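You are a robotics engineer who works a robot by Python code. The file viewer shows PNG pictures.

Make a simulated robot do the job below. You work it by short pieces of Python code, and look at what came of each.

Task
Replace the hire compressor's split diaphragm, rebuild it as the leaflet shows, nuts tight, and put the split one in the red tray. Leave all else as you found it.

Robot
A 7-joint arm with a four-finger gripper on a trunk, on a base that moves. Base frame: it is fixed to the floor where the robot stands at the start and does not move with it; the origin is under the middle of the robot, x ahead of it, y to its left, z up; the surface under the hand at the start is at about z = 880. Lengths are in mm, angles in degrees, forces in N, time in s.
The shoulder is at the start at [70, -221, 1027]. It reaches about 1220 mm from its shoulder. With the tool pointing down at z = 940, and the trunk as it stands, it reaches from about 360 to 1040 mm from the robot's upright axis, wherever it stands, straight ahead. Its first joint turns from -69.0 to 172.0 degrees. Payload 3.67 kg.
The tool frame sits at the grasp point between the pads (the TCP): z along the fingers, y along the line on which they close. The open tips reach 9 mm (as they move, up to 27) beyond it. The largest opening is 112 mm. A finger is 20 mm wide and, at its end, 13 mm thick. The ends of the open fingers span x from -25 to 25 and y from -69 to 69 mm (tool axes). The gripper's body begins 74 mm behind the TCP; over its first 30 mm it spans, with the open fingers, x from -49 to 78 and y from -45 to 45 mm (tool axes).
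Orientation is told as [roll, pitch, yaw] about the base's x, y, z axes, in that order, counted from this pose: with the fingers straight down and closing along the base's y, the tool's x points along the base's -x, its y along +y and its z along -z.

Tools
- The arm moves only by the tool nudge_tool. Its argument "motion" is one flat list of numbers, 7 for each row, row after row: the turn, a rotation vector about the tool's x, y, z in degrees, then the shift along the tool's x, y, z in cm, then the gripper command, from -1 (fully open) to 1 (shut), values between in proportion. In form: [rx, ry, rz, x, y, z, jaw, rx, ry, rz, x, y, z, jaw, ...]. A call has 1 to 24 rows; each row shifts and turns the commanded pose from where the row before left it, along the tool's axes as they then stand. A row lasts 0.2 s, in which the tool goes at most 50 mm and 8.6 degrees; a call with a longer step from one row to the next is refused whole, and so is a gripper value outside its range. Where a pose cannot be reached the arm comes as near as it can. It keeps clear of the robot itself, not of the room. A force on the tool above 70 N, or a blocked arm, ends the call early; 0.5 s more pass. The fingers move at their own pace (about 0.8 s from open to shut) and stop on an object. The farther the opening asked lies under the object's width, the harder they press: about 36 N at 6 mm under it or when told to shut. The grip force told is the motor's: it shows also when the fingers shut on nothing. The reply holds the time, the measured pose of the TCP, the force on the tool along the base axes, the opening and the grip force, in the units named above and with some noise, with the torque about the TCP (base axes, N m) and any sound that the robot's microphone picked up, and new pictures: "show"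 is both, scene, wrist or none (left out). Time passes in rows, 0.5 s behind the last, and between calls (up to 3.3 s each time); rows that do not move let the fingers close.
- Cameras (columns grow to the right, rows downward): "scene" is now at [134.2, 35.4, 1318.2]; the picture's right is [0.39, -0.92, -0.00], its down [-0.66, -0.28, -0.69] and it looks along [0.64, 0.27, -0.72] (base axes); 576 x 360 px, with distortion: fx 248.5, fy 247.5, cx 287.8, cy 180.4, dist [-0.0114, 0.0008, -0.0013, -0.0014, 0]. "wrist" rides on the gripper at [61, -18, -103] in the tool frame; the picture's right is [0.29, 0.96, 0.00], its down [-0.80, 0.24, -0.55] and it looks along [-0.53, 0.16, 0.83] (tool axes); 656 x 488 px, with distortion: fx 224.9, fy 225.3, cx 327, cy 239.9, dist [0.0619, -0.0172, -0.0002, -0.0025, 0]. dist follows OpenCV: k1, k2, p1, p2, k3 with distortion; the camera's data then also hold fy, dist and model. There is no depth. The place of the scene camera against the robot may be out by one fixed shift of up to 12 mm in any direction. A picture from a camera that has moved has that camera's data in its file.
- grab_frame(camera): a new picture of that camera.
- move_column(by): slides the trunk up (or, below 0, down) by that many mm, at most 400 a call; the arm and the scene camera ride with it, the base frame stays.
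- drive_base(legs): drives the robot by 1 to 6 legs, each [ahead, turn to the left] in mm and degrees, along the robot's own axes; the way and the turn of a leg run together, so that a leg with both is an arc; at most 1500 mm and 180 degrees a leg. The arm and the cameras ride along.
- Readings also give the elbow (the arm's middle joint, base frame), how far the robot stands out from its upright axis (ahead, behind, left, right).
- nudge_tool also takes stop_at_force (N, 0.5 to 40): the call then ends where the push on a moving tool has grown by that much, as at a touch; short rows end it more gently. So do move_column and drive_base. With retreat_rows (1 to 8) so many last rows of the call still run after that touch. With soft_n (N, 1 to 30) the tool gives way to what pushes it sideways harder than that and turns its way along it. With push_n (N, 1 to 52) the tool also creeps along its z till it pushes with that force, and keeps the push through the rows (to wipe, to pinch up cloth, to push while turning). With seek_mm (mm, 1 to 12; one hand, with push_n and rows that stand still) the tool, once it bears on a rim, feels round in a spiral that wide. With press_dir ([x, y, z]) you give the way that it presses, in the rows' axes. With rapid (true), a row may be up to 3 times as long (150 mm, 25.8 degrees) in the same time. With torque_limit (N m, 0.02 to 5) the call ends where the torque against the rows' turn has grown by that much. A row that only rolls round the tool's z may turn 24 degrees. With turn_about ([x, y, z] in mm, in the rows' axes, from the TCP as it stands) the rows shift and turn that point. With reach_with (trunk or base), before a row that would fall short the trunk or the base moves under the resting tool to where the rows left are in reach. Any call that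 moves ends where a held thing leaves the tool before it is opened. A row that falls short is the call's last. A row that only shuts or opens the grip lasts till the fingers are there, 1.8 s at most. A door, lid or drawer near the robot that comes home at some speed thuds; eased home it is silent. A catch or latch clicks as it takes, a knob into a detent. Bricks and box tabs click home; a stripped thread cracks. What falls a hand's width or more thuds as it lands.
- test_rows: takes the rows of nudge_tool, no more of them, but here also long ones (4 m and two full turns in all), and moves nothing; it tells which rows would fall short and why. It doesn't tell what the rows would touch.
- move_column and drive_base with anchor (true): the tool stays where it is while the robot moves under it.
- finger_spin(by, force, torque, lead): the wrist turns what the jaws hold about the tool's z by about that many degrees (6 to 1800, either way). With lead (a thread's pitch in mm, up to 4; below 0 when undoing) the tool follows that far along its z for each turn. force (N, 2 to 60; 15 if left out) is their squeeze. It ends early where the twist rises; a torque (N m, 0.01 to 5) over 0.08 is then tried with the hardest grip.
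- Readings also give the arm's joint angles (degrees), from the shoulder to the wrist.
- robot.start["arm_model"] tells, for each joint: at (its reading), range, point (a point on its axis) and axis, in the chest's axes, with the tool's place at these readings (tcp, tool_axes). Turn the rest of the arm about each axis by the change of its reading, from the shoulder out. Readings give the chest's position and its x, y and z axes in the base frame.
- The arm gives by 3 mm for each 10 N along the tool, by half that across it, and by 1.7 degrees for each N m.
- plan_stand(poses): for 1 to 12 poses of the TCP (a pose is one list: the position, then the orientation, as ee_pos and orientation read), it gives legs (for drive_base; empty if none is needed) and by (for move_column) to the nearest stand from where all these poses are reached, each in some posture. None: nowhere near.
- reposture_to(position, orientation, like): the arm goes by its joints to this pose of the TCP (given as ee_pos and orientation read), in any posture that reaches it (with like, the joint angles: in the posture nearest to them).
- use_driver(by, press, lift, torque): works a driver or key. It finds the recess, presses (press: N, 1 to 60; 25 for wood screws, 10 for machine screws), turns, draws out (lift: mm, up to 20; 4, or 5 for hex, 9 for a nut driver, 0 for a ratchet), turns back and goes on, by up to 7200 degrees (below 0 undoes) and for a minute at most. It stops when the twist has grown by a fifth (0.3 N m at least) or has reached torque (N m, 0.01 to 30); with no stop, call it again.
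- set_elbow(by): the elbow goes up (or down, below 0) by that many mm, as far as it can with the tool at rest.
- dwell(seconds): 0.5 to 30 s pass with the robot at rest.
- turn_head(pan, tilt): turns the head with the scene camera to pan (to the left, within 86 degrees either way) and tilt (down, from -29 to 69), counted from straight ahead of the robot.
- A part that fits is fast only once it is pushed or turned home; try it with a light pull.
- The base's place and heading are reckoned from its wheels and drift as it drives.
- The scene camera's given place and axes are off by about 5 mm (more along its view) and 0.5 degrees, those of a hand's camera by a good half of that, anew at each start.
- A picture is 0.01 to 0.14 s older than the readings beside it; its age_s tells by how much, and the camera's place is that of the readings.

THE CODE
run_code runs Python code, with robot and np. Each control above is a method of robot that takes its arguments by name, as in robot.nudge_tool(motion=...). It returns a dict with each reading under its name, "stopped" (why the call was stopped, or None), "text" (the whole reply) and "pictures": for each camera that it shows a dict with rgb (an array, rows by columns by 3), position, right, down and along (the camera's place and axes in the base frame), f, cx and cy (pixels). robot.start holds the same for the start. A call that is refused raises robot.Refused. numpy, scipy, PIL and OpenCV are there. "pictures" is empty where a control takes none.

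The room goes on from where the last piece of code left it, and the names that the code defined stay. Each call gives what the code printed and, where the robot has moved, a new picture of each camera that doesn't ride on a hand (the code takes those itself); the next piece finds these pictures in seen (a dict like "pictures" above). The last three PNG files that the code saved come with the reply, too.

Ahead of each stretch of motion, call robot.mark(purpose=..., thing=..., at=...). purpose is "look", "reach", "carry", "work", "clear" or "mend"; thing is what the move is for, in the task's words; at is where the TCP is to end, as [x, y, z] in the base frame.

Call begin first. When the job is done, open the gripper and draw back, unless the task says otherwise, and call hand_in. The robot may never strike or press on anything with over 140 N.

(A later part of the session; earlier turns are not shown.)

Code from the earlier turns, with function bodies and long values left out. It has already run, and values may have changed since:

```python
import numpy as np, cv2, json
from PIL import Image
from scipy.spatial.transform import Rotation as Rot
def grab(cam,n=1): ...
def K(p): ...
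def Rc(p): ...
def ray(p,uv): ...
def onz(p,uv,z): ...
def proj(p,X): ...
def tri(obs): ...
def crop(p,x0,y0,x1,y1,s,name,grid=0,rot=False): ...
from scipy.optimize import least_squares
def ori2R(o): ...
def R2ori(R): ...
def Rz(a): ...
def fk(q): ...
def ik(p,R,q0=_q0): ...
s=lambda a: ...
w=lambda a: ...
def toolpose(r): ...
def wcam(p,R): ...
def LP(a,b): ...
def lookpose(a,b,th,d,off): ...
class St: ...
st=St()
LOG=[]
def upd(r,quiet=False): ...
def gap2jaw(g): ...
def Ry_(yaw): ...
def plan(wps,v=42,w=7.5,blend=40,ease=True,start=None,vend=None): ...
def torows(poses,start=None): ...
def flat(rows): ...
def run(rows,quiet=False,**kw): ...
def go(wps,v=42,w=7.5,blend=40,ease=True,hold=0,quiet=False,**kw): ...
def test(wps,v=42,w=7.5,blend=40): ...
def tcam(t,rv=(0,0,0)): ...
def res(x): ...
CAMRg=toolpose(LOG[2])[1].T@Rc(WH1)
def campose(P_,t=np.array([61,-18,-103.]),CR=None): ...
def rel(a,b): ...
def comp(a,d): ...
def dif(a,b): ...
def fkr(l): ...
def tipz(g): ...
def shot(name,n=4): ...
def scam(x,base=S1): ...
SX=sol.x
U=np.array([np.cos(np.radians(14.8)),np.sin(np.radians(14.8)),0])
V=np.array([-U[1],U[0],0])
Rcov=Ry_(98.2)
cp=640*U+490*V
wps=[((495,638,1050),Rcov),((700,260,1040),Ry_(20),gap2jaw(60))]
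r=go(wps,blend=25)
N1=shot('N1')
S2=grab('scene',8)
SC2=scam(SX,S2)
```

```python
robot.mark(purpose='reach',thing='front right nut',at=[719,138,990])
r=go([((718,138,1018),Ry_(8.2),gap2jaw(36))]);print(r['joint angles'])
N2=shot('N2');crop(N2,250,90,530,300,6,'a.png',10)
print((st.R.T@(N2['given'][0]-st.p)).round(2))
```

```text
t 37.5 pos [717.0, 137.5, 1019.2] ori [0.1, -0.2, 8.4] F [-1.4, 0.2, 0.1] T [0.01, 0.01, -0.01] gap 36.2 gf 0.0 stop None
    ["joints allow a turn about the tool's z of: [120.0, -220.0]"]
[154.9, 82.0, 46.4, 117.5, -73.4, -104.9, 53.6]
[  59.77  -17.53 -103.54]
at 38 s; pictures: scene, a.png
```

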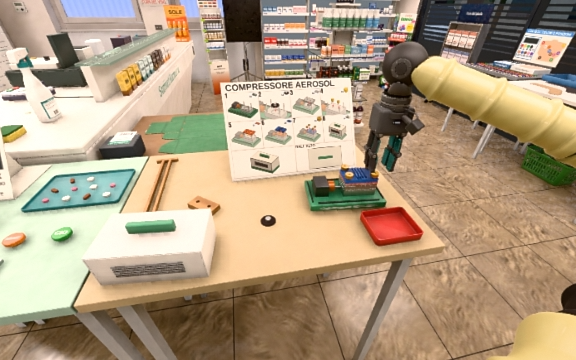

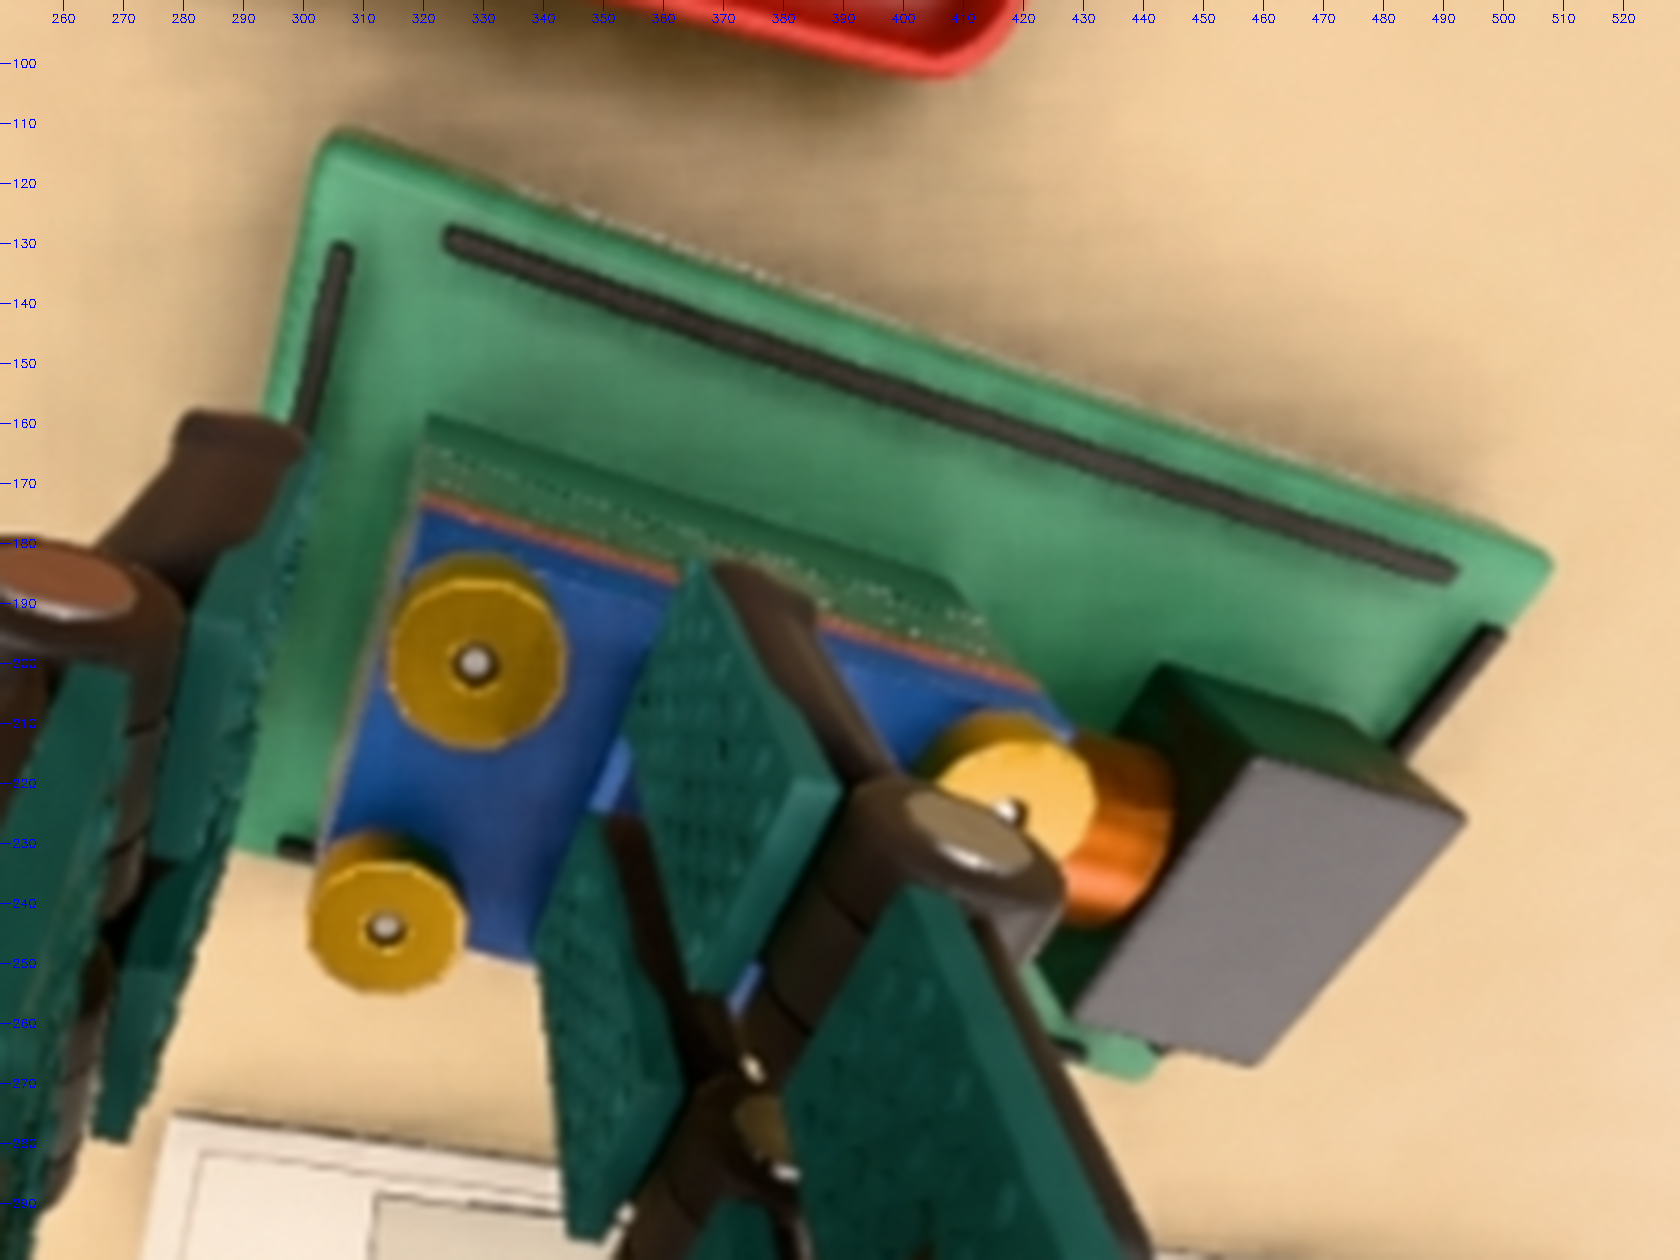

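```python
def givencam(c):
    # camera model from the picture's own stated place, with my hand-eye fit
    Rg=c['given'][1]@CAMRg.T;pg=c['given'][0]-Rg@np.array([61,-18,-103.]);d=wcam(pg,Rg);d['rgb']=c['rgb'];d['tool']=(pg,Rg);return d
M12=dict(FR=((151.2,95.8),(328.6,199.8)),BR=((145,155.2),(313.6,243.9)),FL=((261,153),(417.3,224.4)),gaskFL=((284.6,144.7),(423,204.8)),gaskFR=((160.5,72.8),(320,172)),pumpbFL=((290.8,135),(407.5,185.5)),pumpbFR=((191,75.5),(321,158.6)),motFL=((361,187.6),(494,226)),motFR=((328.3,170),(458.3,215.6)),motBL=((333.5,231),(458.5,267.3)),motBR=((303.5,212.3),(428.6,259)),lipFR=((187,35.5),(323.6,128.6)),lipFL=((370.5,152),(492.5,185)),leafBR=((163.7,222.5),(278.3,274.6)),headFR=((146.7,71.8),(317.5,179)))
for nm,(A,B) in dict(read=(N1,N2),given=(givencam(N1),givencam(N2))).items():
    print(nm);X={}
    for n,(a,b) in M12.items():
        X[n],e=tri([(A,np.array(a)),(B,np.array(b))]);print('  ',n,X[n].round(1),e)
    print(np.linalg.norm(X['FR']-X['BR']),np.linalg.norm(X['FR']-X['FL']),np.linalg.norm(X['gaskFR']-X['gaskFL']))
    z=X['FR'][2];print('nut dia',np.linalg.norm(onz(B,(314.3,199),z)-onz(B,(343.7,200.5),z)),np.linalg.norm(onz(B,(329,185.3),z)-onz(B,(328.3,214.2),z)))
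tc=wcam(np.zeros(3),np.eye(3))
def mirror(c):
    return c
def symtri(uvl,uvr):
    s_=least_squares(lambda x:np.r_[proj(tc,[x[0],-x[1],x[2]])[0]-uvl,proj(tc,x)[0]-uvr],[25,20,25]);return s_.x.round(1),s_.fun.round(1)
print('pad',symtri((303.5,163.7),(365,182.5)),'outer',symtri((281,158),(385.3,189.7)),symtri((278.5,163),(385.5,195)),'padtop',symtri((289,196),(389.5,221)))
```

```text
read
   FR [716.5 141.3 973.2] [array([ 0.2, -0.3]), array([-0.1,  0.3])]
   BR [756.1 146.7 973.4] [array([ 0.2, -0.2]), array([-0.1,  0.2])]
   FL [705.3 209.5 975.5] [array([ 0. , -0.1]), array([-0. ,  0.1])]
   gaskFL [696.9 219.2 949.4] [array([ 0.2, -0.4]), array([-0.2,  0.4])]
   gaskFR [709.  130.4 947.5] [array([ 0.3, -0.7]), array([-0.2,  0.6])]
   pumpbFL [696.5 218.5 906.9] [array([ 0.3, -0.5]), array([-0.3,  0.5])]
   pumpbFR [709.  130.5 906.4] [array([ 0.1, -0.1]), array([-0. ,  0.1])]
   motFL [688.4 293.9 943. ] [array([ 0., -0.]), array([-0.,  0.])]
   motFR [694.4 260.8 939.3] [array([ 0.1, -0.1]), array([-0.1,  0.1])]
   motBL [740.5 302.3 941.7] [array([ 0.2, -0.4]), array([-0.2,  0.4])]
   motBR [741.8 265.  944.2] [array([-0.7,  1. ]), array([ 0.5, -1. ])]
   lipFR [685.3 122.3 910.6] [array([ 0.2, -0.6]), array([-0.2,  0.5])]
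   lipFL [662.1 288.4 911.8] [array([ 0.3, -0.4]), array([-0.3,  0.4])]
   leafBR [887.7 143.5 882. ] [array([ 0.4, -0.4]), array([-0.2,  0.4])]
   headFR [710.3 129.5 959.9] [array([ 0. , -0.1]), array([-0. ,  0.1])]
39.951106578039685 69.1744988336198 89.6392856581572
nut dia 20.997238685911814 22.08311608716333
given
   FR [716.7 141.8 974.7] [array([-0.2,  0.3]), array([ 0.1, -0.3])]
   BR [755.9 147.1 974.9] [array([-0.2,  0.3]), array([ 0.1, -0.3])]
   FL [705.5 209.6 976.9] [array([-0.3,  0.5]), array([ 0.2, -0.5])]
   gaskFL [697.2 219.3 951.1] [array([-0.1,  0.1]), array([ 0.1, -0.1])]
   gaskFR [709.1 131.1 949.1] [array([ 0. , -0.1]), array([-0. ,  0.1])]
   pumpbFL [696.8 218.6 908.9] [array([ 0.1, -0.1]), array([-0.1,  0.1])]
   pumpbFR [709.1 131.2 908.4] [array([-0.1,  0.4]), array([ 0.1, -0.3])]
   motFL [688.8 293.3 945. ] [array([-0.3,  0.4]), array([ 0.3, -0.4])]
   motFR [694.7 260.5 941.2] [array([-0.2,  0.3]), array([ 0.2, -0.3])]
   motBL [740.5 301.7 943.5] [array([ 0., -0.]), array([-0.,  0.])]
   motBR [741.8 264.6 945.9] [array([-0.9,  1.3]), array([ 0.7, -1.4])]
   lipFR [685.6 123.1 912.4] [array([-0. ,  0.1]), array([ 0., -0.])]
   lipFL [662.6 287.9 914.1] [array([ 0. , -0.1]), array([-0. ,  0.1])]
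   leafBR [885.9 143.9 884.6] [array([ 0.2, -0.2]), array([-0.1,  0.3])]
   headFR [710.4 130.1 961.5] [array([-0.3,  0.6]), array([ 0.2, -0.5])]
39.610041257344804 68.72932215647434 89.0387170178853
nut dia 20.86614893460003 21.935019067043275
pad (array([24.9, 18.7, 27.1]), array([ 0., -0., -0.,  0.])) outer (array([25.1, 31. , 23.9]), array([ 0., -0., -0.,  0.])) (array([23. , 31.6, 21.3]), array([ 0. , -0.1, -0. ,  0.1])) padtop (array([ 27.5,  20.2, -24.8]), array([ 0.4, -1.3, -0.4,  1.4]))
at 38 s; pictures: none, as the robot has not moved
```

```python
def blob(c,uv,r=3.2,it=4):
    g=c['rgb'].astype(float)[...,2];uv=np.array(uv,float)
    for _ in range(it):
        x0,y0=int(round(uv[0])),int(round(uv[1]));ys,xs=np.mgrid[y0-5:y0+6,x0-5:x0+6];m=np.hypot(xs-uv[0],ys-uv[1])<=r
        v=g[ys,xs];lo=np.percentile(v[m],25);wt=np.clip(v-lo-.15*(v[m].max()-lo),0,None)*m;uv=np.array([(xs*wt).sum(),(ys*wt).sum()])/wt.sum()
    return uv
o1={k:blob(N1,M12[k][0],4) for k in('FR','BR')};o2={k:blob(N2,M12[k][1]) for k in('FR','BR','FL')};print(o1,o2)
for z in(971,972,973,974):
    a,b,c_=[onz(N2,o2[k],z) for k in('FR','BR','FL')];a1,b1=[onz(N1,o1[k],z) for k in('FR','BR')]
    print(z,a.round(2),np.linalg.norm(a-b).round(2),np.linalg.norm(a-c_).round(2),np.degrees(np.arctan2(*(b-a)[[1,0]])).round(2),np.degrees(np.arctan2(*(c_-a)[[1,0]])).round(2),'|',a1.round(2),np.linalg.norm(a1-b1).round(2))
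for z in (960,963,966): print(z,[onz(N1,uv,z).round(1) for uv in[(197.5,110.3),(185.3,173.5),(233.5,130.3),(201.8,111.8)]])
```

```text
{'FR': array([151.26014533,  95.95701509]), 'BR': array([145.42180223, 155.09461652])} {'FR': array([328.70859525, 199.85985675]), 'BR': array([313.88442525, 243.82334224]), 'FL': array([416.79086616, 224.07206158])}
971 [717.19 141.78 971.  ] 40.54 70.91 7.94 98.58 | [717.76 140.2  971.  ] 40.24
972 [716.79 141.59 972.  ] 40.27 70.44 7.94 98.58 | [717.36 140.68 972.  ] 40.01
973 [716.39 141.39 973.  ] 40.0 69.98 7.94 98.58 | [716.95 141.17 973.  ] 39.78
974 [716.   141.19 974.  ] 39.74 69.51 7.94 98.58 | [716.55 141.66 974.  ] 39.54
960 [array([711.9, 161.2, 960. ]), array([760.9, 168.1, 960. ]), array([708.6, 185.4, 960. ]), array([711. , 163.8, 960. ])]
963 [array([710.8, 162.2, 963. ]), array([759. , 169.1, 963. ]), array([707.6, 186. , 963. ]), array([710. , 164.8, 963. ])]
966 [array([709.8, 163.2, 966. ]), array([757.2, 170. , 966. ]), array([706.6, 186.7, 966. ]), array([708.9, 165.7, 966. ])]
at 38 s; pictures: none, as the robot has not moved
```

```python
PYAW=8.3
A_=Rz(PYAW)[:,0];B_=Rz(PYAW)[:,1]
PC=np.array([716.4,141.4,0])+20*A_+35*B_
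STUD={k:PC+a*A_+b*B_ for k,(a,b) in dict(FR=(-20,-35),BR=(20,-35),FL=(-20,35),BL=(20,35)).items()}
print(PC,STUD)
r=go([(STUD['FR']+[0,0,1004],Ry_(PYAW-20),gap2jaw(32))],v=15)
r=go([(STUD['FR']+[0,0,995],Ry_(PYAW-20),gap2jaw(32))],v=3,stop_at_force=4)
N3=shot('N3');crop(N3,250,120,430,300,7,'a.png',10)
def intool(c,uv,z): 
    X=onz(c,uv,z);return (c['tool'][1].T@(X-c['tool'][0])).round(2)
```

```text
[731.13804875 178.92052664   0.        ] {'FR': array([716.4, 141.4,   0. ]), 'BR': array([755.98103156, 147.17424804,   0.        ]), 'FL': array([706.29506593, 210.66680523,   0.        ]), 'BL': array([745.87609749, 216.44105327,   0.        ])}
t 38.8 pos [718.2, 140.1, 1004.9] ori [-0.2, 0.2, -11.9] F [0.5, 0.0, -0.1] T [0.01, -0.04, 0.02] gap 32.8 gf 0.0 stop None
    ["joints allow a turn about the tool's z of: [100.0, -240.0]"]
t 40.1 pos [714.9, 142.6, 994.0] ori [-0.1, -0.3, -11.8] F [0.6, -1.2, 0.9] T [0.01, -0.02, -0.01] gap 32.8 gf 0.2 stop None
    ["joints allow a turn about the tool's z of: [100.0, -240.0]"]
at 40 s; pictures: scene, a.png
```

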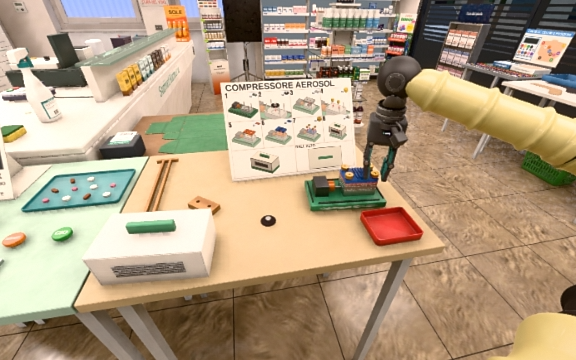

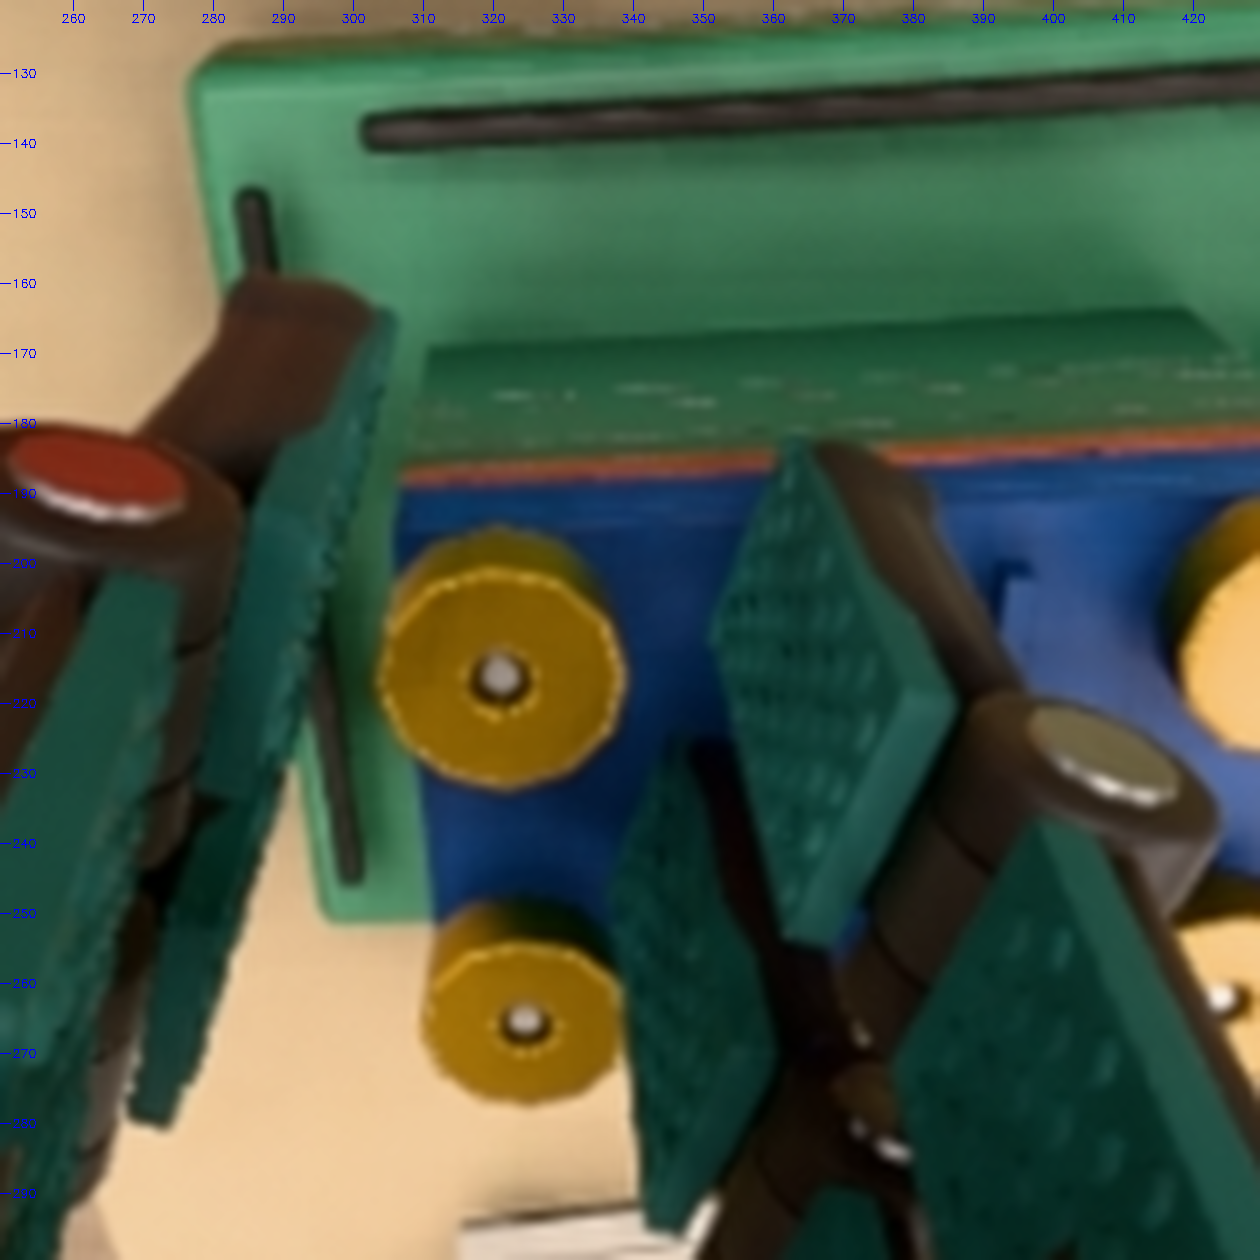

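```python
def locate(c,obs,R=None,free_rot=False,prior=None):
    p0,R_=c['tool'];R_=R_ if R is None else R
    def f(x):
        RR=Rot.from_rotvec(np.radians(x[3:])).as_matrix()@R_;cc=wcam(p0+x[:3],RR)
        return np.r_[np.concatenate([(proj(cc,X)[0]-uv)/.25 for X,uv in obs]),x[:3]/5,x[3:]/(free_rot or .02)]
    s_=least_squares(f,np.zeros(6));x=s_.x
    return p0+x[:3],Rot.from_rotvec(np.radians(x[3:])).as_matrix()@R_,(s_.fun[:-6]*.25).round(2)
ZN=973.
o3={k:blob(N3,uv) for k,uv in dict(FR=(321,216.3),BR=(324.5,265.5),BL=(423.7,262.3)).items()}
for nm,c,o in(('N1',N1,o1),('N2',N2,o2),('N3',N3,o3)):
    p,R,e=locate(c,[(STUD[k]+[0,0,ZN],uv) for k,uv in o.items()]);g=givencam(c)['tool'][0]
    print(nm,'vis',p.round(2),'read-vis',(c['tool'][0]-p).round(2),'given-vis',(g-p).round(2),e)
for l in LOG[-6:]: print(l['t'],l['ee_pos'],fkr(l)[0].round(1),l['chest position'],l['robot x, y, heading'])
```

```text
N1 vis [ 699.51  261.53 1040.61] read-vis [ 1.19 -1.03 -1.41] given-vis [ 1.53 -0.98 -1.27] [-0.23 -0.04  0.26  0.04]
N2 vis [ 717.28  137.73 1018.82] read-vis [-0.28 -0.23  0.38] given-vis [0.73 0.49 0.87] [-0.11 -0.23  0.17 -0.01 -0.04  0.25]
N3 vis [715.37 142.73 994.34] read-vis [-0.47 -0.13 -0.34] given-vis [ 0.95 -1.01  0.17] [-0.29  0.04  0.33  0.1   0.   -0.14]
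31.6 [493.7, 637.6, 989.7] [494.9 638.1 990.6] [11.0, 333.7, 1027.5] [16.5, 334.1, 27.4]
32.2 [494.0, 637.3, 989.8] [495.5 637.6 990. ] [11.0, 333.6, 1027.5] [16.5, 334.1, 27.4]
35.5 [700.7, 260.5, 1039.2] [ 700.4  260.4 1039.6] [11.4, 333.3, 1027.6] [16.5, 334.1, 27.4]
37.5 [717.0, 137.5, 1019.2] [ 716.4  136.7 1020.5] [10.6, 332.5, 1029.5] [16.5, 334.1, 27.4]
38.8 [718.2, 140.1, 1004.9] [ 717.2  139.8 1005.5] [10.7, 332.3, 1029.5] [16.5, 334.1, 27.4]
40.1 [714.9, 142.6, 994.0] [715.2 141.8 996.1] [10.7, 332.3, 1029.5] [16.5, 334.1, 27.4]
at 40 s; pictures: none, as the robot has not moved
```

```python
st.cp=np.array([715.3,142.7,994.2]);st.cR=Ry_(PYAW-20)
def run(rows,quiet=False,resync=False,**kw):
    for i in range(0,len(rows),24):
        ch=rows[i:i+24];path=[(st.cp.copy(),st.cR.copy())]
        for rw in ch:
            p,R=path[-1];path.append((p+R@np.array(rw[3:6])*10,R@Rot.from_rotvec(np.radians(rw[:3])).as_matrix()))
        r=robot.nudge_tool(motion=flat(ch),**kw);st.jaw=ch[-1][6];upd(r,True)
        if resync: st.cp,st.cR=st.p.copy(),st.R.copy()
        elif r['stopped']:
            best=None
            for (a,Ra),(b,Rb) in zip(path[:-1],path[1:]):
                rv=Rot.from_matrix(Ra.T@Rb).as_rotvec()
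                for u in np.linspace(0,1,41):
                    p=a+(b-a)*u;R=Ra@Rot.from_rotvec(rv*u).as_matrix();d=np.linalg.norm(p-st.p)**2+(np.degrees(Rot.from_matrix(R.T@st.R).magnitude())*3)**2
                    if best is None or d<best[0]: best=(d,p,R)
            st.cp,st.cR=best[1:]
        else: st.cp,st.cR=path[-1]
        LOG[-1]['cmd']=(st.cp.copy(),st.cR.copy())
        if not quiet or r['stopped']: show(r)
        if r['stopped']: break
    return r
def show(r):
    known=('t:','ee_pos','orientation','contact_force','wrist_torque','finger_gap','gripper_force','joint angles','elbow','trunk travel','robot x','stands out','chest','head pan','joints allow')
    ex=[l for l in r['text'].split('\n') if not l.startswith(known)]
    print('t',r['t'],'pos',r['ee_pos'],'ori',r['orientation'],'read-cmd',(st.p-st.cp).round(1),'F',r['contact_force'],'T',r['wrist_torque'],'gap',r['finger_gap'],'gf',r['gripper_force'],*ex)
def go(wps,v=42,w=7.5,blend=40,ease=True,hold=0,quiet=False,pre=(),post=(),**kw):
    s0=(st.cp,st.cR,pre[-1][6] if len(pre) else st.jaw)
    rows=list(pre)+torows(plan(wps,v,w,blend,ease,start=s0),s0);rows+=[[0]*6+[rows[-1][6]]]*hold+list(post)
    return run(rows,quiet,**kw)
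def test(wps,v=42,w=7.5,blend=40):
    s0=(st.cp,st.cR,st.jaw);rows=torows(plan(wps,v,w,blend,start=s0),s0);print(len(rows),robot.test_rows(motion=flat(rows[:24]))['text'])
def J(j): return [0]*6+[j]
def roll(a,j,dz=0): return [0,0,a,0,0,dz/10,j]
robot.mark(purpose='work',thing='front right nut (undo)',at=(STUD['FR']+[0,0,1004]).tolist())
r=go([(STUD['FR']+[0,0,994.5],Ry_(PYAW-20),gap2jaw(28))],post=[J(1),J(1),J(1)])
for a in(2,3,5):
    r=run([roll(-a,1)])
N4=shot('N4');crop(N4,250,120,430,300,7,'a.png',10)
```

```text
t 41.2 pos [716.6, 140.8, 993.9] ori [-0.1, -0.3, -11.8] read-cmd [ 0.2 -0.6 -0.6] F [0.8, 1.8, -0.7] T [0.02, 0.02, 0.03] gap 18.7 gf 36.2 mean force: [0.65, 1.63, 0.09]
t 41.7 pos [716.7, 140.8, 993.9] ori [-0.1, -0.2, -10.0] read-cmd [ 0.3 -0.6 -0.6] F [-2.2, 2.9, 0.2] T [0.0, 0.01, -0.08] gap 18.7 gf 36.0
t 42.1 pos [716.7, 140.8, 993.9] ori [0.0, -0.4, -6.9] read-cmd [ 0.3 -0.6 -0.6] F [-0.8, 2.7, 0.3] T [-0.03, -0.04, -0.11] gap 18.7 gf 35.8
t 42.6 pos [716.7, 140.8, 993.9] ori [0.0, -0.3, -1.7] read-cmd [ 0.3 -0.6 -0.6] F [-1.2, -1.3, 0.8] T [-0.01, -0.02, -0.05] gap 18.7 gf 35.8
at 43 s; pictures: scene, a.png
```

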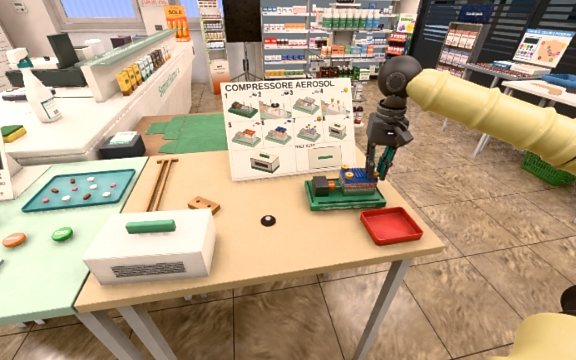

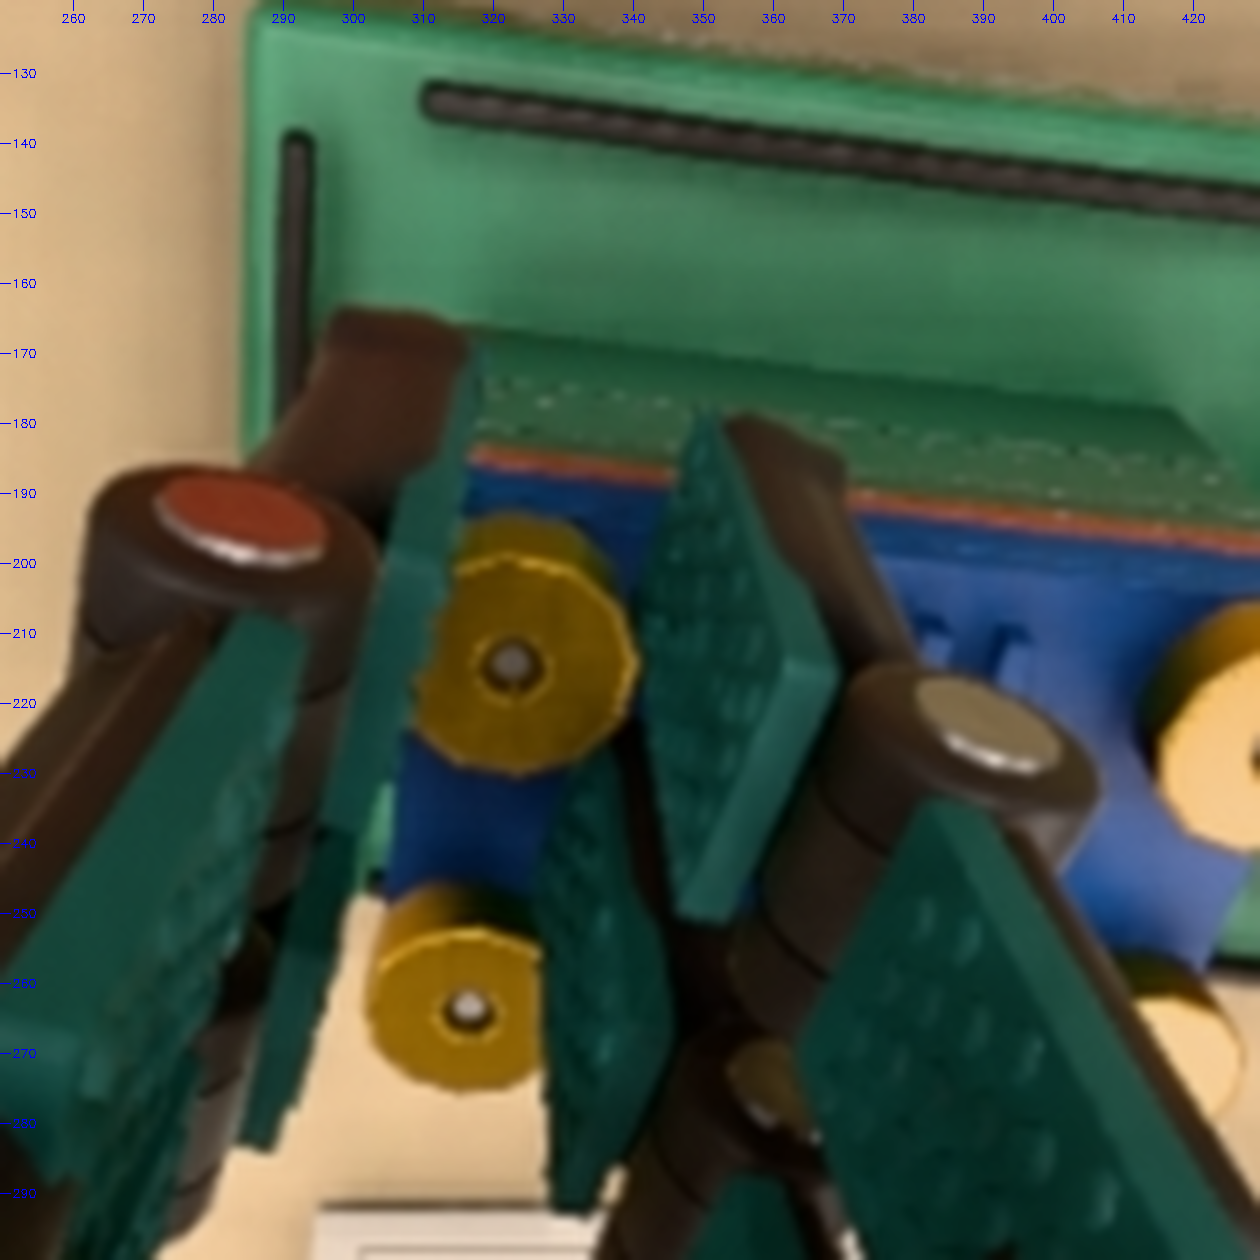

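```python
def cyaw(): return R2ori(st.cR)[2]
r=run([roll(-10,1)]);r=run([roll(-21,1)])
JO=gap2jaw(24)
def stroke(sgn,a=42,dz=0):
    # from the end of a stroke, gripping: open, go back, shut, turn. sgn -1 undoes
    return [J(1),J(JO),roll(-sgn*a/2,JO),roll(-sgn*a/2,JO),J(JO),J(1),roll(sgn*a/2,1,dz/2),roll(sgn*a/2,1,dz/2)]
turned={'FR':-41}
for i in range(3):
    r=run(sum([stroke(-1) for _ in range(3)],[]));turned['FR']-=126
    if r['stopped']: break
print(cyaw(),turned)
N5=shot('N5');crop(N5,250,120,430,300,7,'a.png',10)
```

```text
t 43.1 pos [716.7, 140.8, 993.9] ori [0.0, -0.3, 8.4] read-cmd [ 0.3 -0.6 -0.6] F [-0.9, 1.0, 0.5] T [-0.04, -0.01, -0.05] gap 18.7 gf 35.5
t 43.6 pos [716.7, 140.8, 994.0] ori [0.0, -0.3, 29.4] read-cmd [ 0.3 -0.6 -0.5] F [-0.6, -1.8, 1.6] T [-0.04, 0.05, 0.02] gap 18.7 gf 35.9
t 50.9 pos [716.6, 140.4, 993.9] ori [-0.1, -0.3, 29.3] read-cmd [ 0.2 -1.  -0.6] F [-1.8, 3.4, -0.8] T [-0.04, -0.02, -0.05] gap 19.1 gf 35.7
t 58.2 pos [716.9, 140.5, 993.9] ori [0.0, -0.3, 29.4] read-cmd [ 0.5 -0.9 -0.6] F [2.9, 4.1, 0.2] T [0.25, 0.01, -0.01] gap 19.7 gf 35.9
t 65.8 pos [716.6, 140.3, 993.5] ori [-0.1, -0.2, 29.3] read-cmd [ 0.2 -1.1 -1. ] F [2.2, 2.3, 0.3] T [-0.06, -0.07, -0.03] gap 18.7 gf 35.3
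29.30000000000007 {'FR': -419}
at 66 s; pictures: scene, a.png
```

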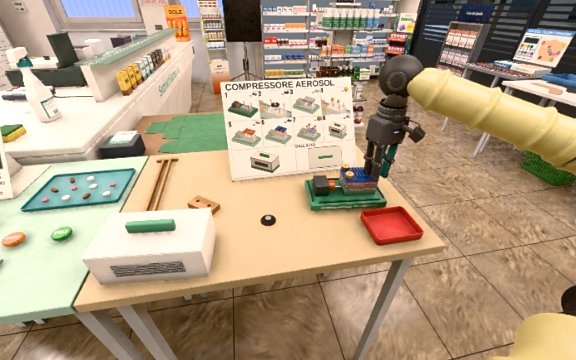

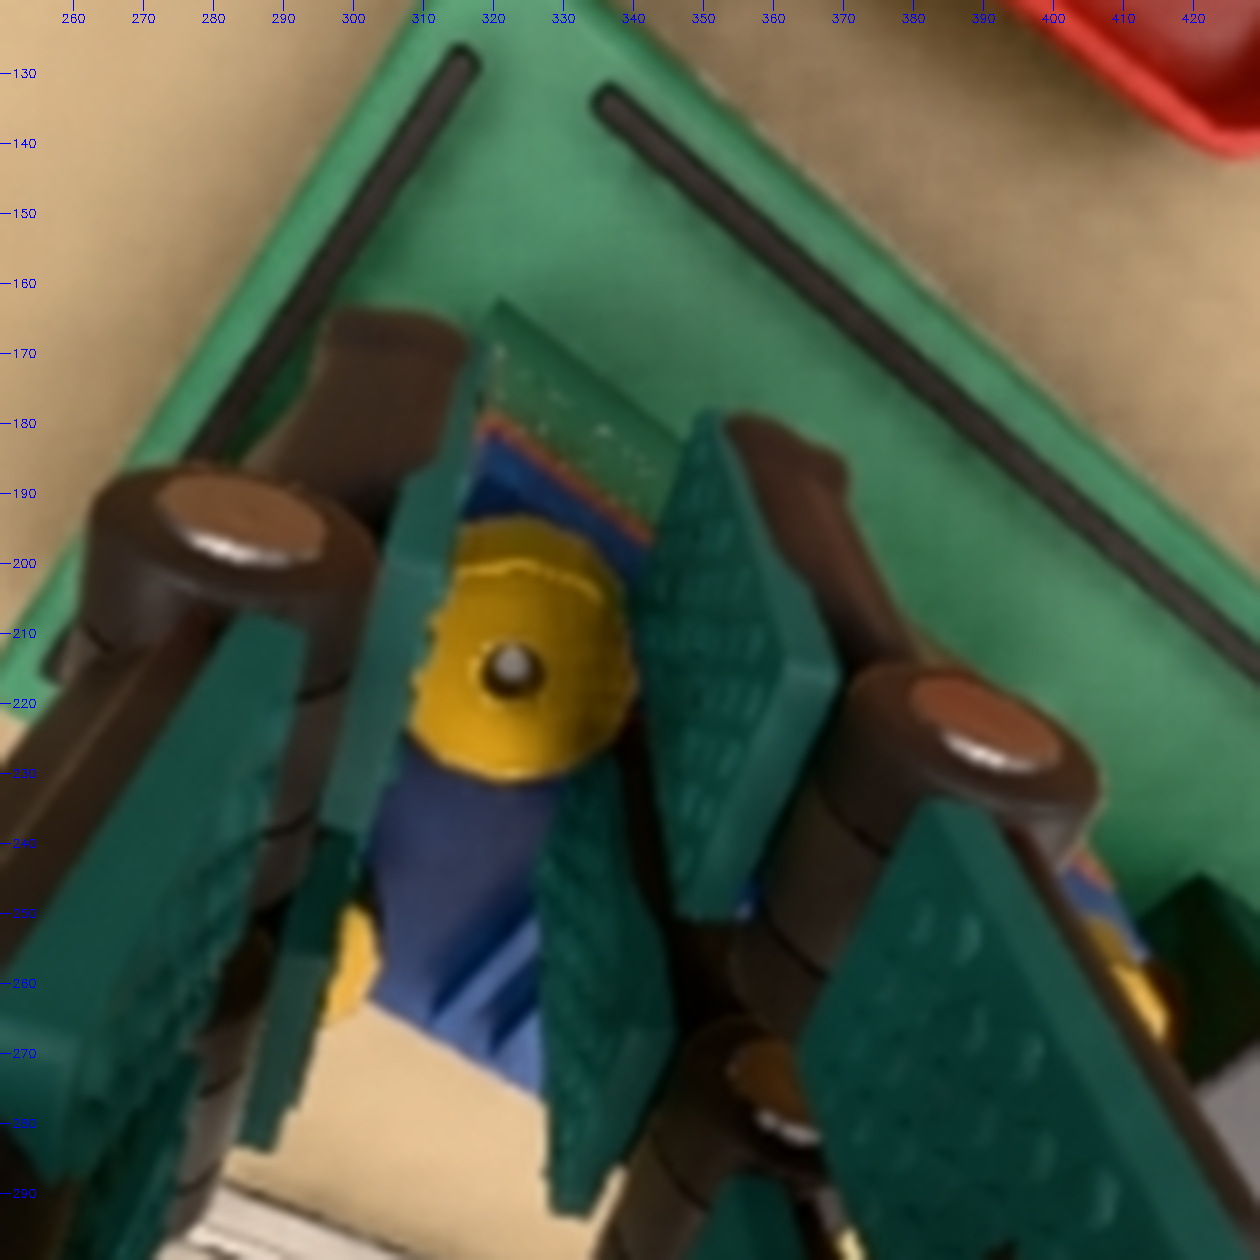

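```python
def yel(c): 
    a=c['rgb'].astype(np.float32);return (a[...,0]-a[...,2])/(a.sum(2)+30)
def samp(img,uv): 
    from scipy.ndimage import map_coordinates
    uv=np.atleast_2d(uv);return map_coordinates(img,[uv[:,1],uv[:,0]],order=1)
def overlay(c,curves,box,s_,name):
    x0,y0,x1,y1=box;im=cv2.resize(c['rgb'][y0:y1,x0:x1],None,fx=s_,fy=s_,interpolation=cv2.INTER_CUBIC)
    for X,col in curves:
        uv=(proj(c,X)-[x0,y0]+.5)*s_-.5
        if len(uv)==1: cv2.drawMarker(im,tuple(int(round(v)) for v in uv[0]),col,cv2.MARKER_CROSS,10,1)
        else: cv2.polylines(im,[(uv*16).round().astype(np.int32)],False,col,1,cv2.LINE_AA,4)
    if name: Image.fromarray(im).save(name)
    return im
def circ(C,r,n=36,R=np.eye(3)):
    t=np.linspace(0,2*np.pi,n+1);return np.array(C)+(np.stack([np.cos(t),np.sin(t),0*t],1)*r)@R.T
def hole_centre(c,uv):
    # centre of the nut's hole: everything in it that isn't yellow
    y=yel(c);uv=np.array(uv,float)
    for _ in range(4):
        x0,y0=np.round(uv).astype(int);ys,xs=np.mgrid[y0-9:y0+10,x0-9:x0+10];d=np.hypot(xs-uv[0],ys-uv[1]);g=c['rgb'][ys,xs].astype(float)
        v=g[...,0]-g[...,2];ref=np.median(v[(d>6.5)&(d<9)]);wt=(v<.62*ref)*(d<6.5)*1.;uv=np.array([(xs*wt).sum(),(ys*wt).sum()])/wt.sum()
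    return uv
for c in(N4,N5): print(hole_centre(c,(322.6,215)),blob(c,(322.6,214.3),2.8))
print(proj(tc,[[0,0,z] for z in(21,20,19,18,17,16)]).round(2))
JO=gap2jaw(24)
for i in range(6):
    r=run(sum([stroke(-1) for _ in range(3)],[]),quiet=i<5);turned['FR']-=126
    if r['stopped']: break
print(cyaw(),turned)
N6=shot('N6');crop(N6,280,160,380,270,10,'a.png',10);print(hole_centre(N6,(322.6,216)),blob(N6,(322.6,214.3),2.8))
```

```text
[322.84210526 214.60526316] [322.59300699 214.15135975]
[323.29032258 215.56451613] [322.62515862 214.24583369]
[[322.96 215.08]
 [322.93 215.83]
 [322.91 216.6 ]
 [322.89 217.37]
 [322.86 218.15]
 [322.84 218.94]]
t 110.8 pos [716.6, 140.3, 994.2] ori [0.0, -0.4, 29.4] read-cmd [ 0.2 -1.1 -0.3] F [-3.2, -1.8, 0.1] T [-0.04, -0.03, -0.01] gap 18.2 gf 36.1
29.300000000000207 {'FR': -1175}
[323.19298246 216.59649123] [320.60419363 212.32953663]
at 111 s; pictures: scene, a.png
```

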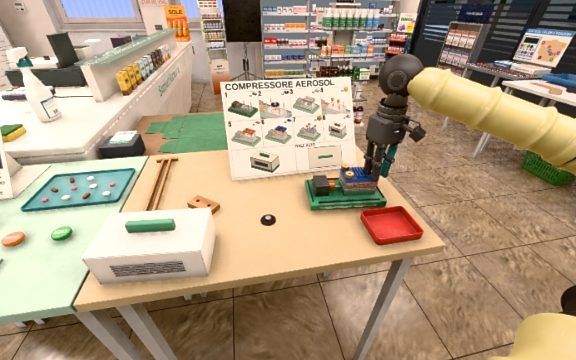

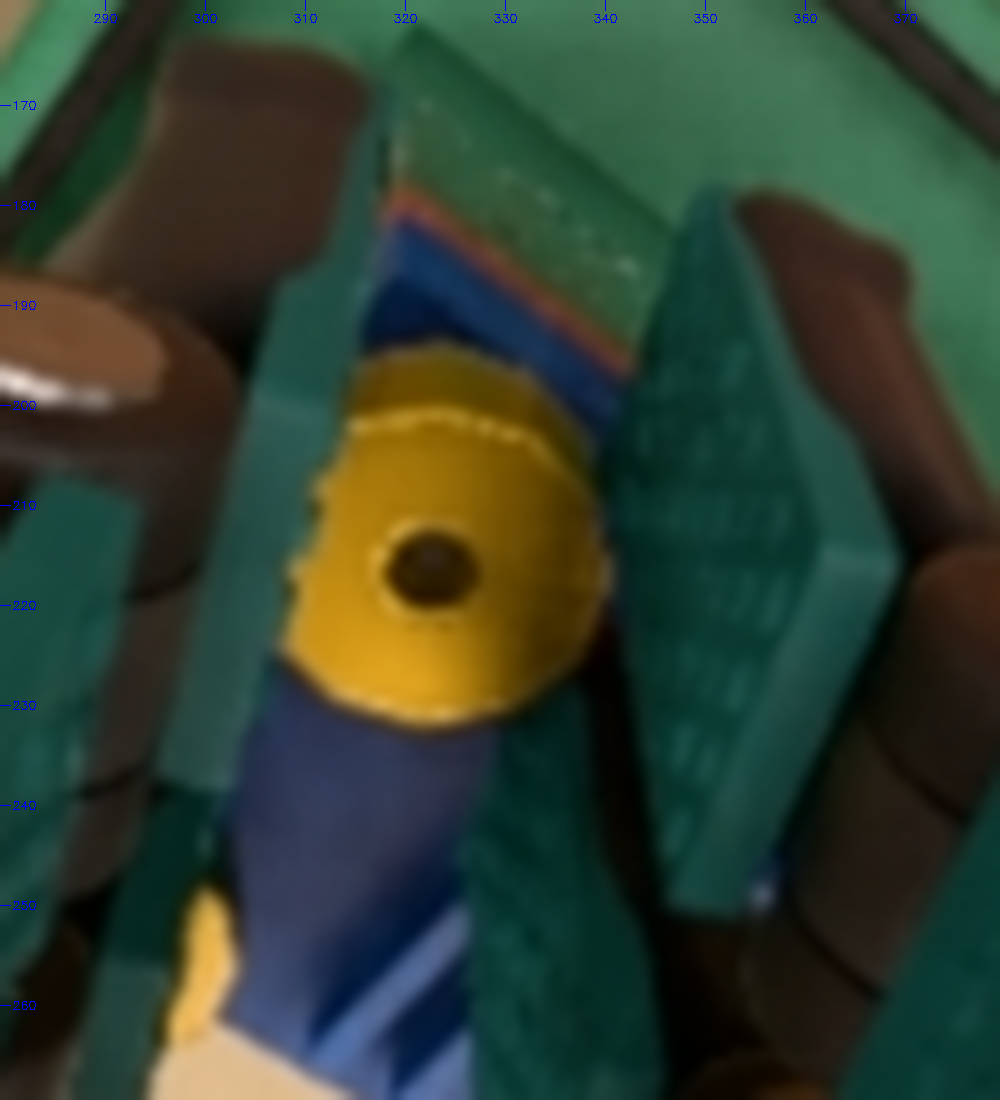

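```python
for i in range(6):
    r=run(sum([stroke(-1) for _ in range(3)],[]),quiet=i<5);turned['FR']-=126
    if r['stopped']: break
print(cyaw(),turned)
N7=shot('N7');crop(N7,280,160,380,270,10,'a.png',10);print(hole_centre(N7,(322.6,217)))
```

```text
t 155.4 pos [716.6, 142.4, 994.2] ori [0.0, -0.4, 29.5] read-cmd [ 0.2  1.  -0.3] F [0.0, 0.1, 0.5] T [-0.01, -0.01, -0.01] gap 19.5 gf 35.9
29.300000000000328 {'FR': -1931}
[323.03448276 217.48275862]
at 155 s; pictures: scene, a.png
```

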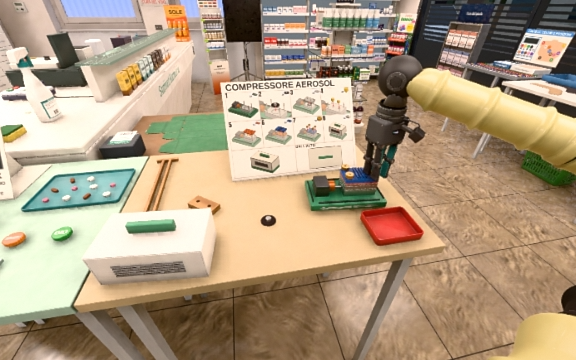

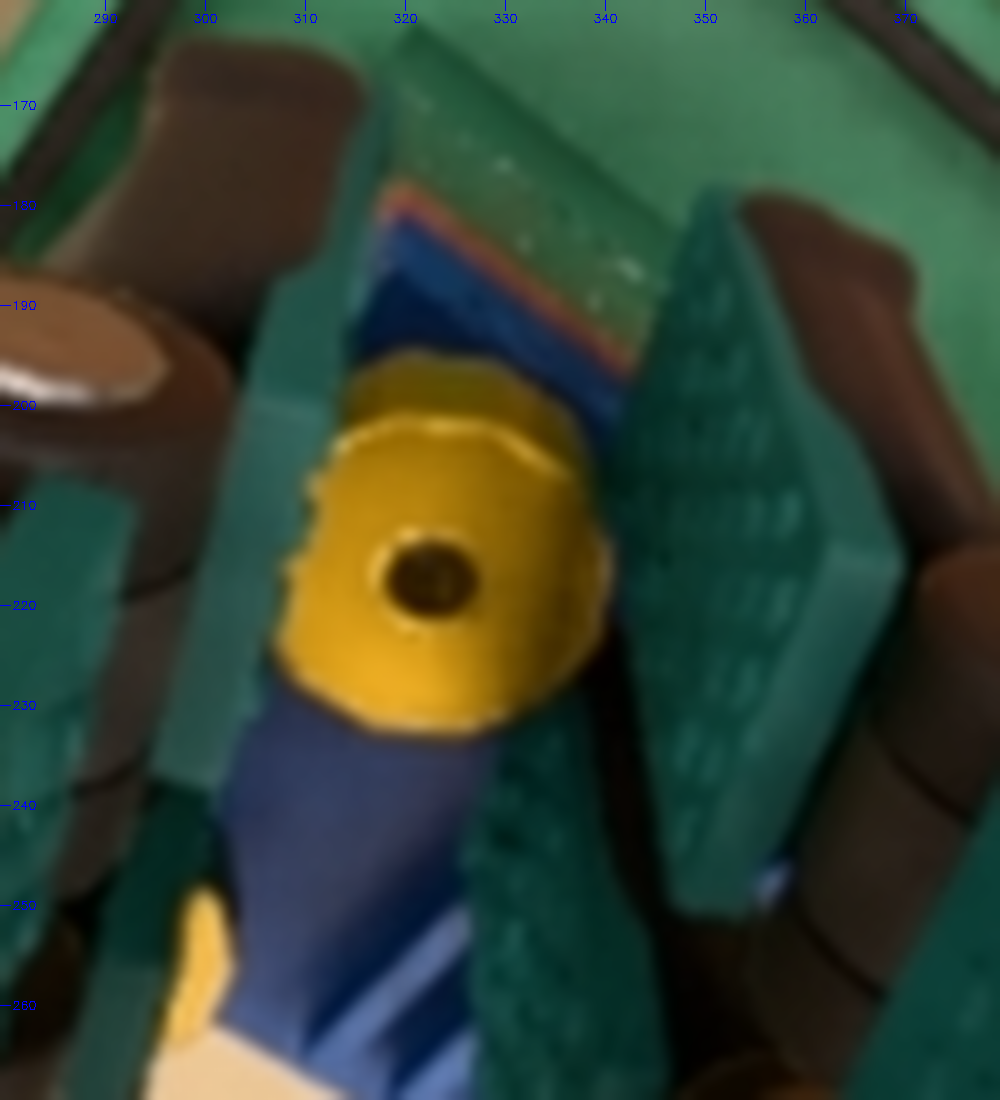

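```python
def shift(a,b,box):
    x0,y0,x1,y1=box;A=cv2.cvtColor(a['rgb'],cv2.COLOR_RGB2GRAY).astype(np.float32);B=cv2.cvtColor(b['rgb'],cv2.COLOR_RGB2GRAY).astype(np.float32)
    M=np.array([[1,0,x0],[0,1,y0]],np.float32)
    cc,M=cv2.findTransformECC(A[y0:y1,x0:x1],B,M,cv2.MOTION_TRANSLATION,(3,100,1e-6),None,1);return (M[:,2]-[x0,y0]).round(2),round(cc,3)
for a,b in((N5,N6),(N6,N7)):
    print('tray',shift(a,b,(400,110,450,150)),'base',shift(a,b,(300,115,350,150)),(b['given'][0]-a['given'][0]).round(2),(b['tool'][0]-a['tool'][0]).round(2))
r=run([J(gap2jaw(26)),[0,0,0,0,0,-.64,gap2jaw(26)]])
def spin(**kw):
    r=robot.finger_spin(**kw);p0=st.p.copy();upd(r,True)
    st.cp=np.array([st.cp[0],st.cp[1],st.p[2]]);st.cR=Ry_(r['orientation'][2]);st.jaw=gap2jaw(r['finger_gap']) if r['gripper_force']<3 else gap2jaw(r['finger_gap']-3)
    show(r);print(r['joint angles']);return r
r=spin(by=-360,lead=-.8,force=12)
N8=shot('N8');crop(N8,250,120,430,300,7,'a.png',10)
```

```text
tray (array([0.41, 1.05]), 0.997) base (array([ 0.45, -0.21]), 0.988) [-0.4  1.1 -1.3] [0.  0.  0.7]
tray (array([ 0.21, -0.21]), 0.998) base (array([-0.16, -0.26]), 0.994) [ 0.3  0.3 -0.4] [0.  2.1 0. ]
t 156.7 pos [717.3, 140.4, 1001.2] ori [0.1, -0.3, 29.4] read-cmd [ 0.9 -1.   0.3] F [0.1, -0.5, -0.6] T [0.04, -0.04, 0.01] gap 26.0 gf 0.0
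t 176.8 pos [716.8, 139.2, 1007.3] ori [0.0, 0.1, -150.7] read-cmd [ 0.4 -2.2  0. ] F [0.2, 0.7, 1.1] T [0.03, 0.02, -0.01] gap 18.8 gf 36.0 fingers rolled: -360.0 strokes: 3 stopped: it has come off its thread and is still held
[154.6, 82.2, 45.3, 118.2, -74.1, -103.7, -146.9]
at 177 s; pictures: scene, a.png
```

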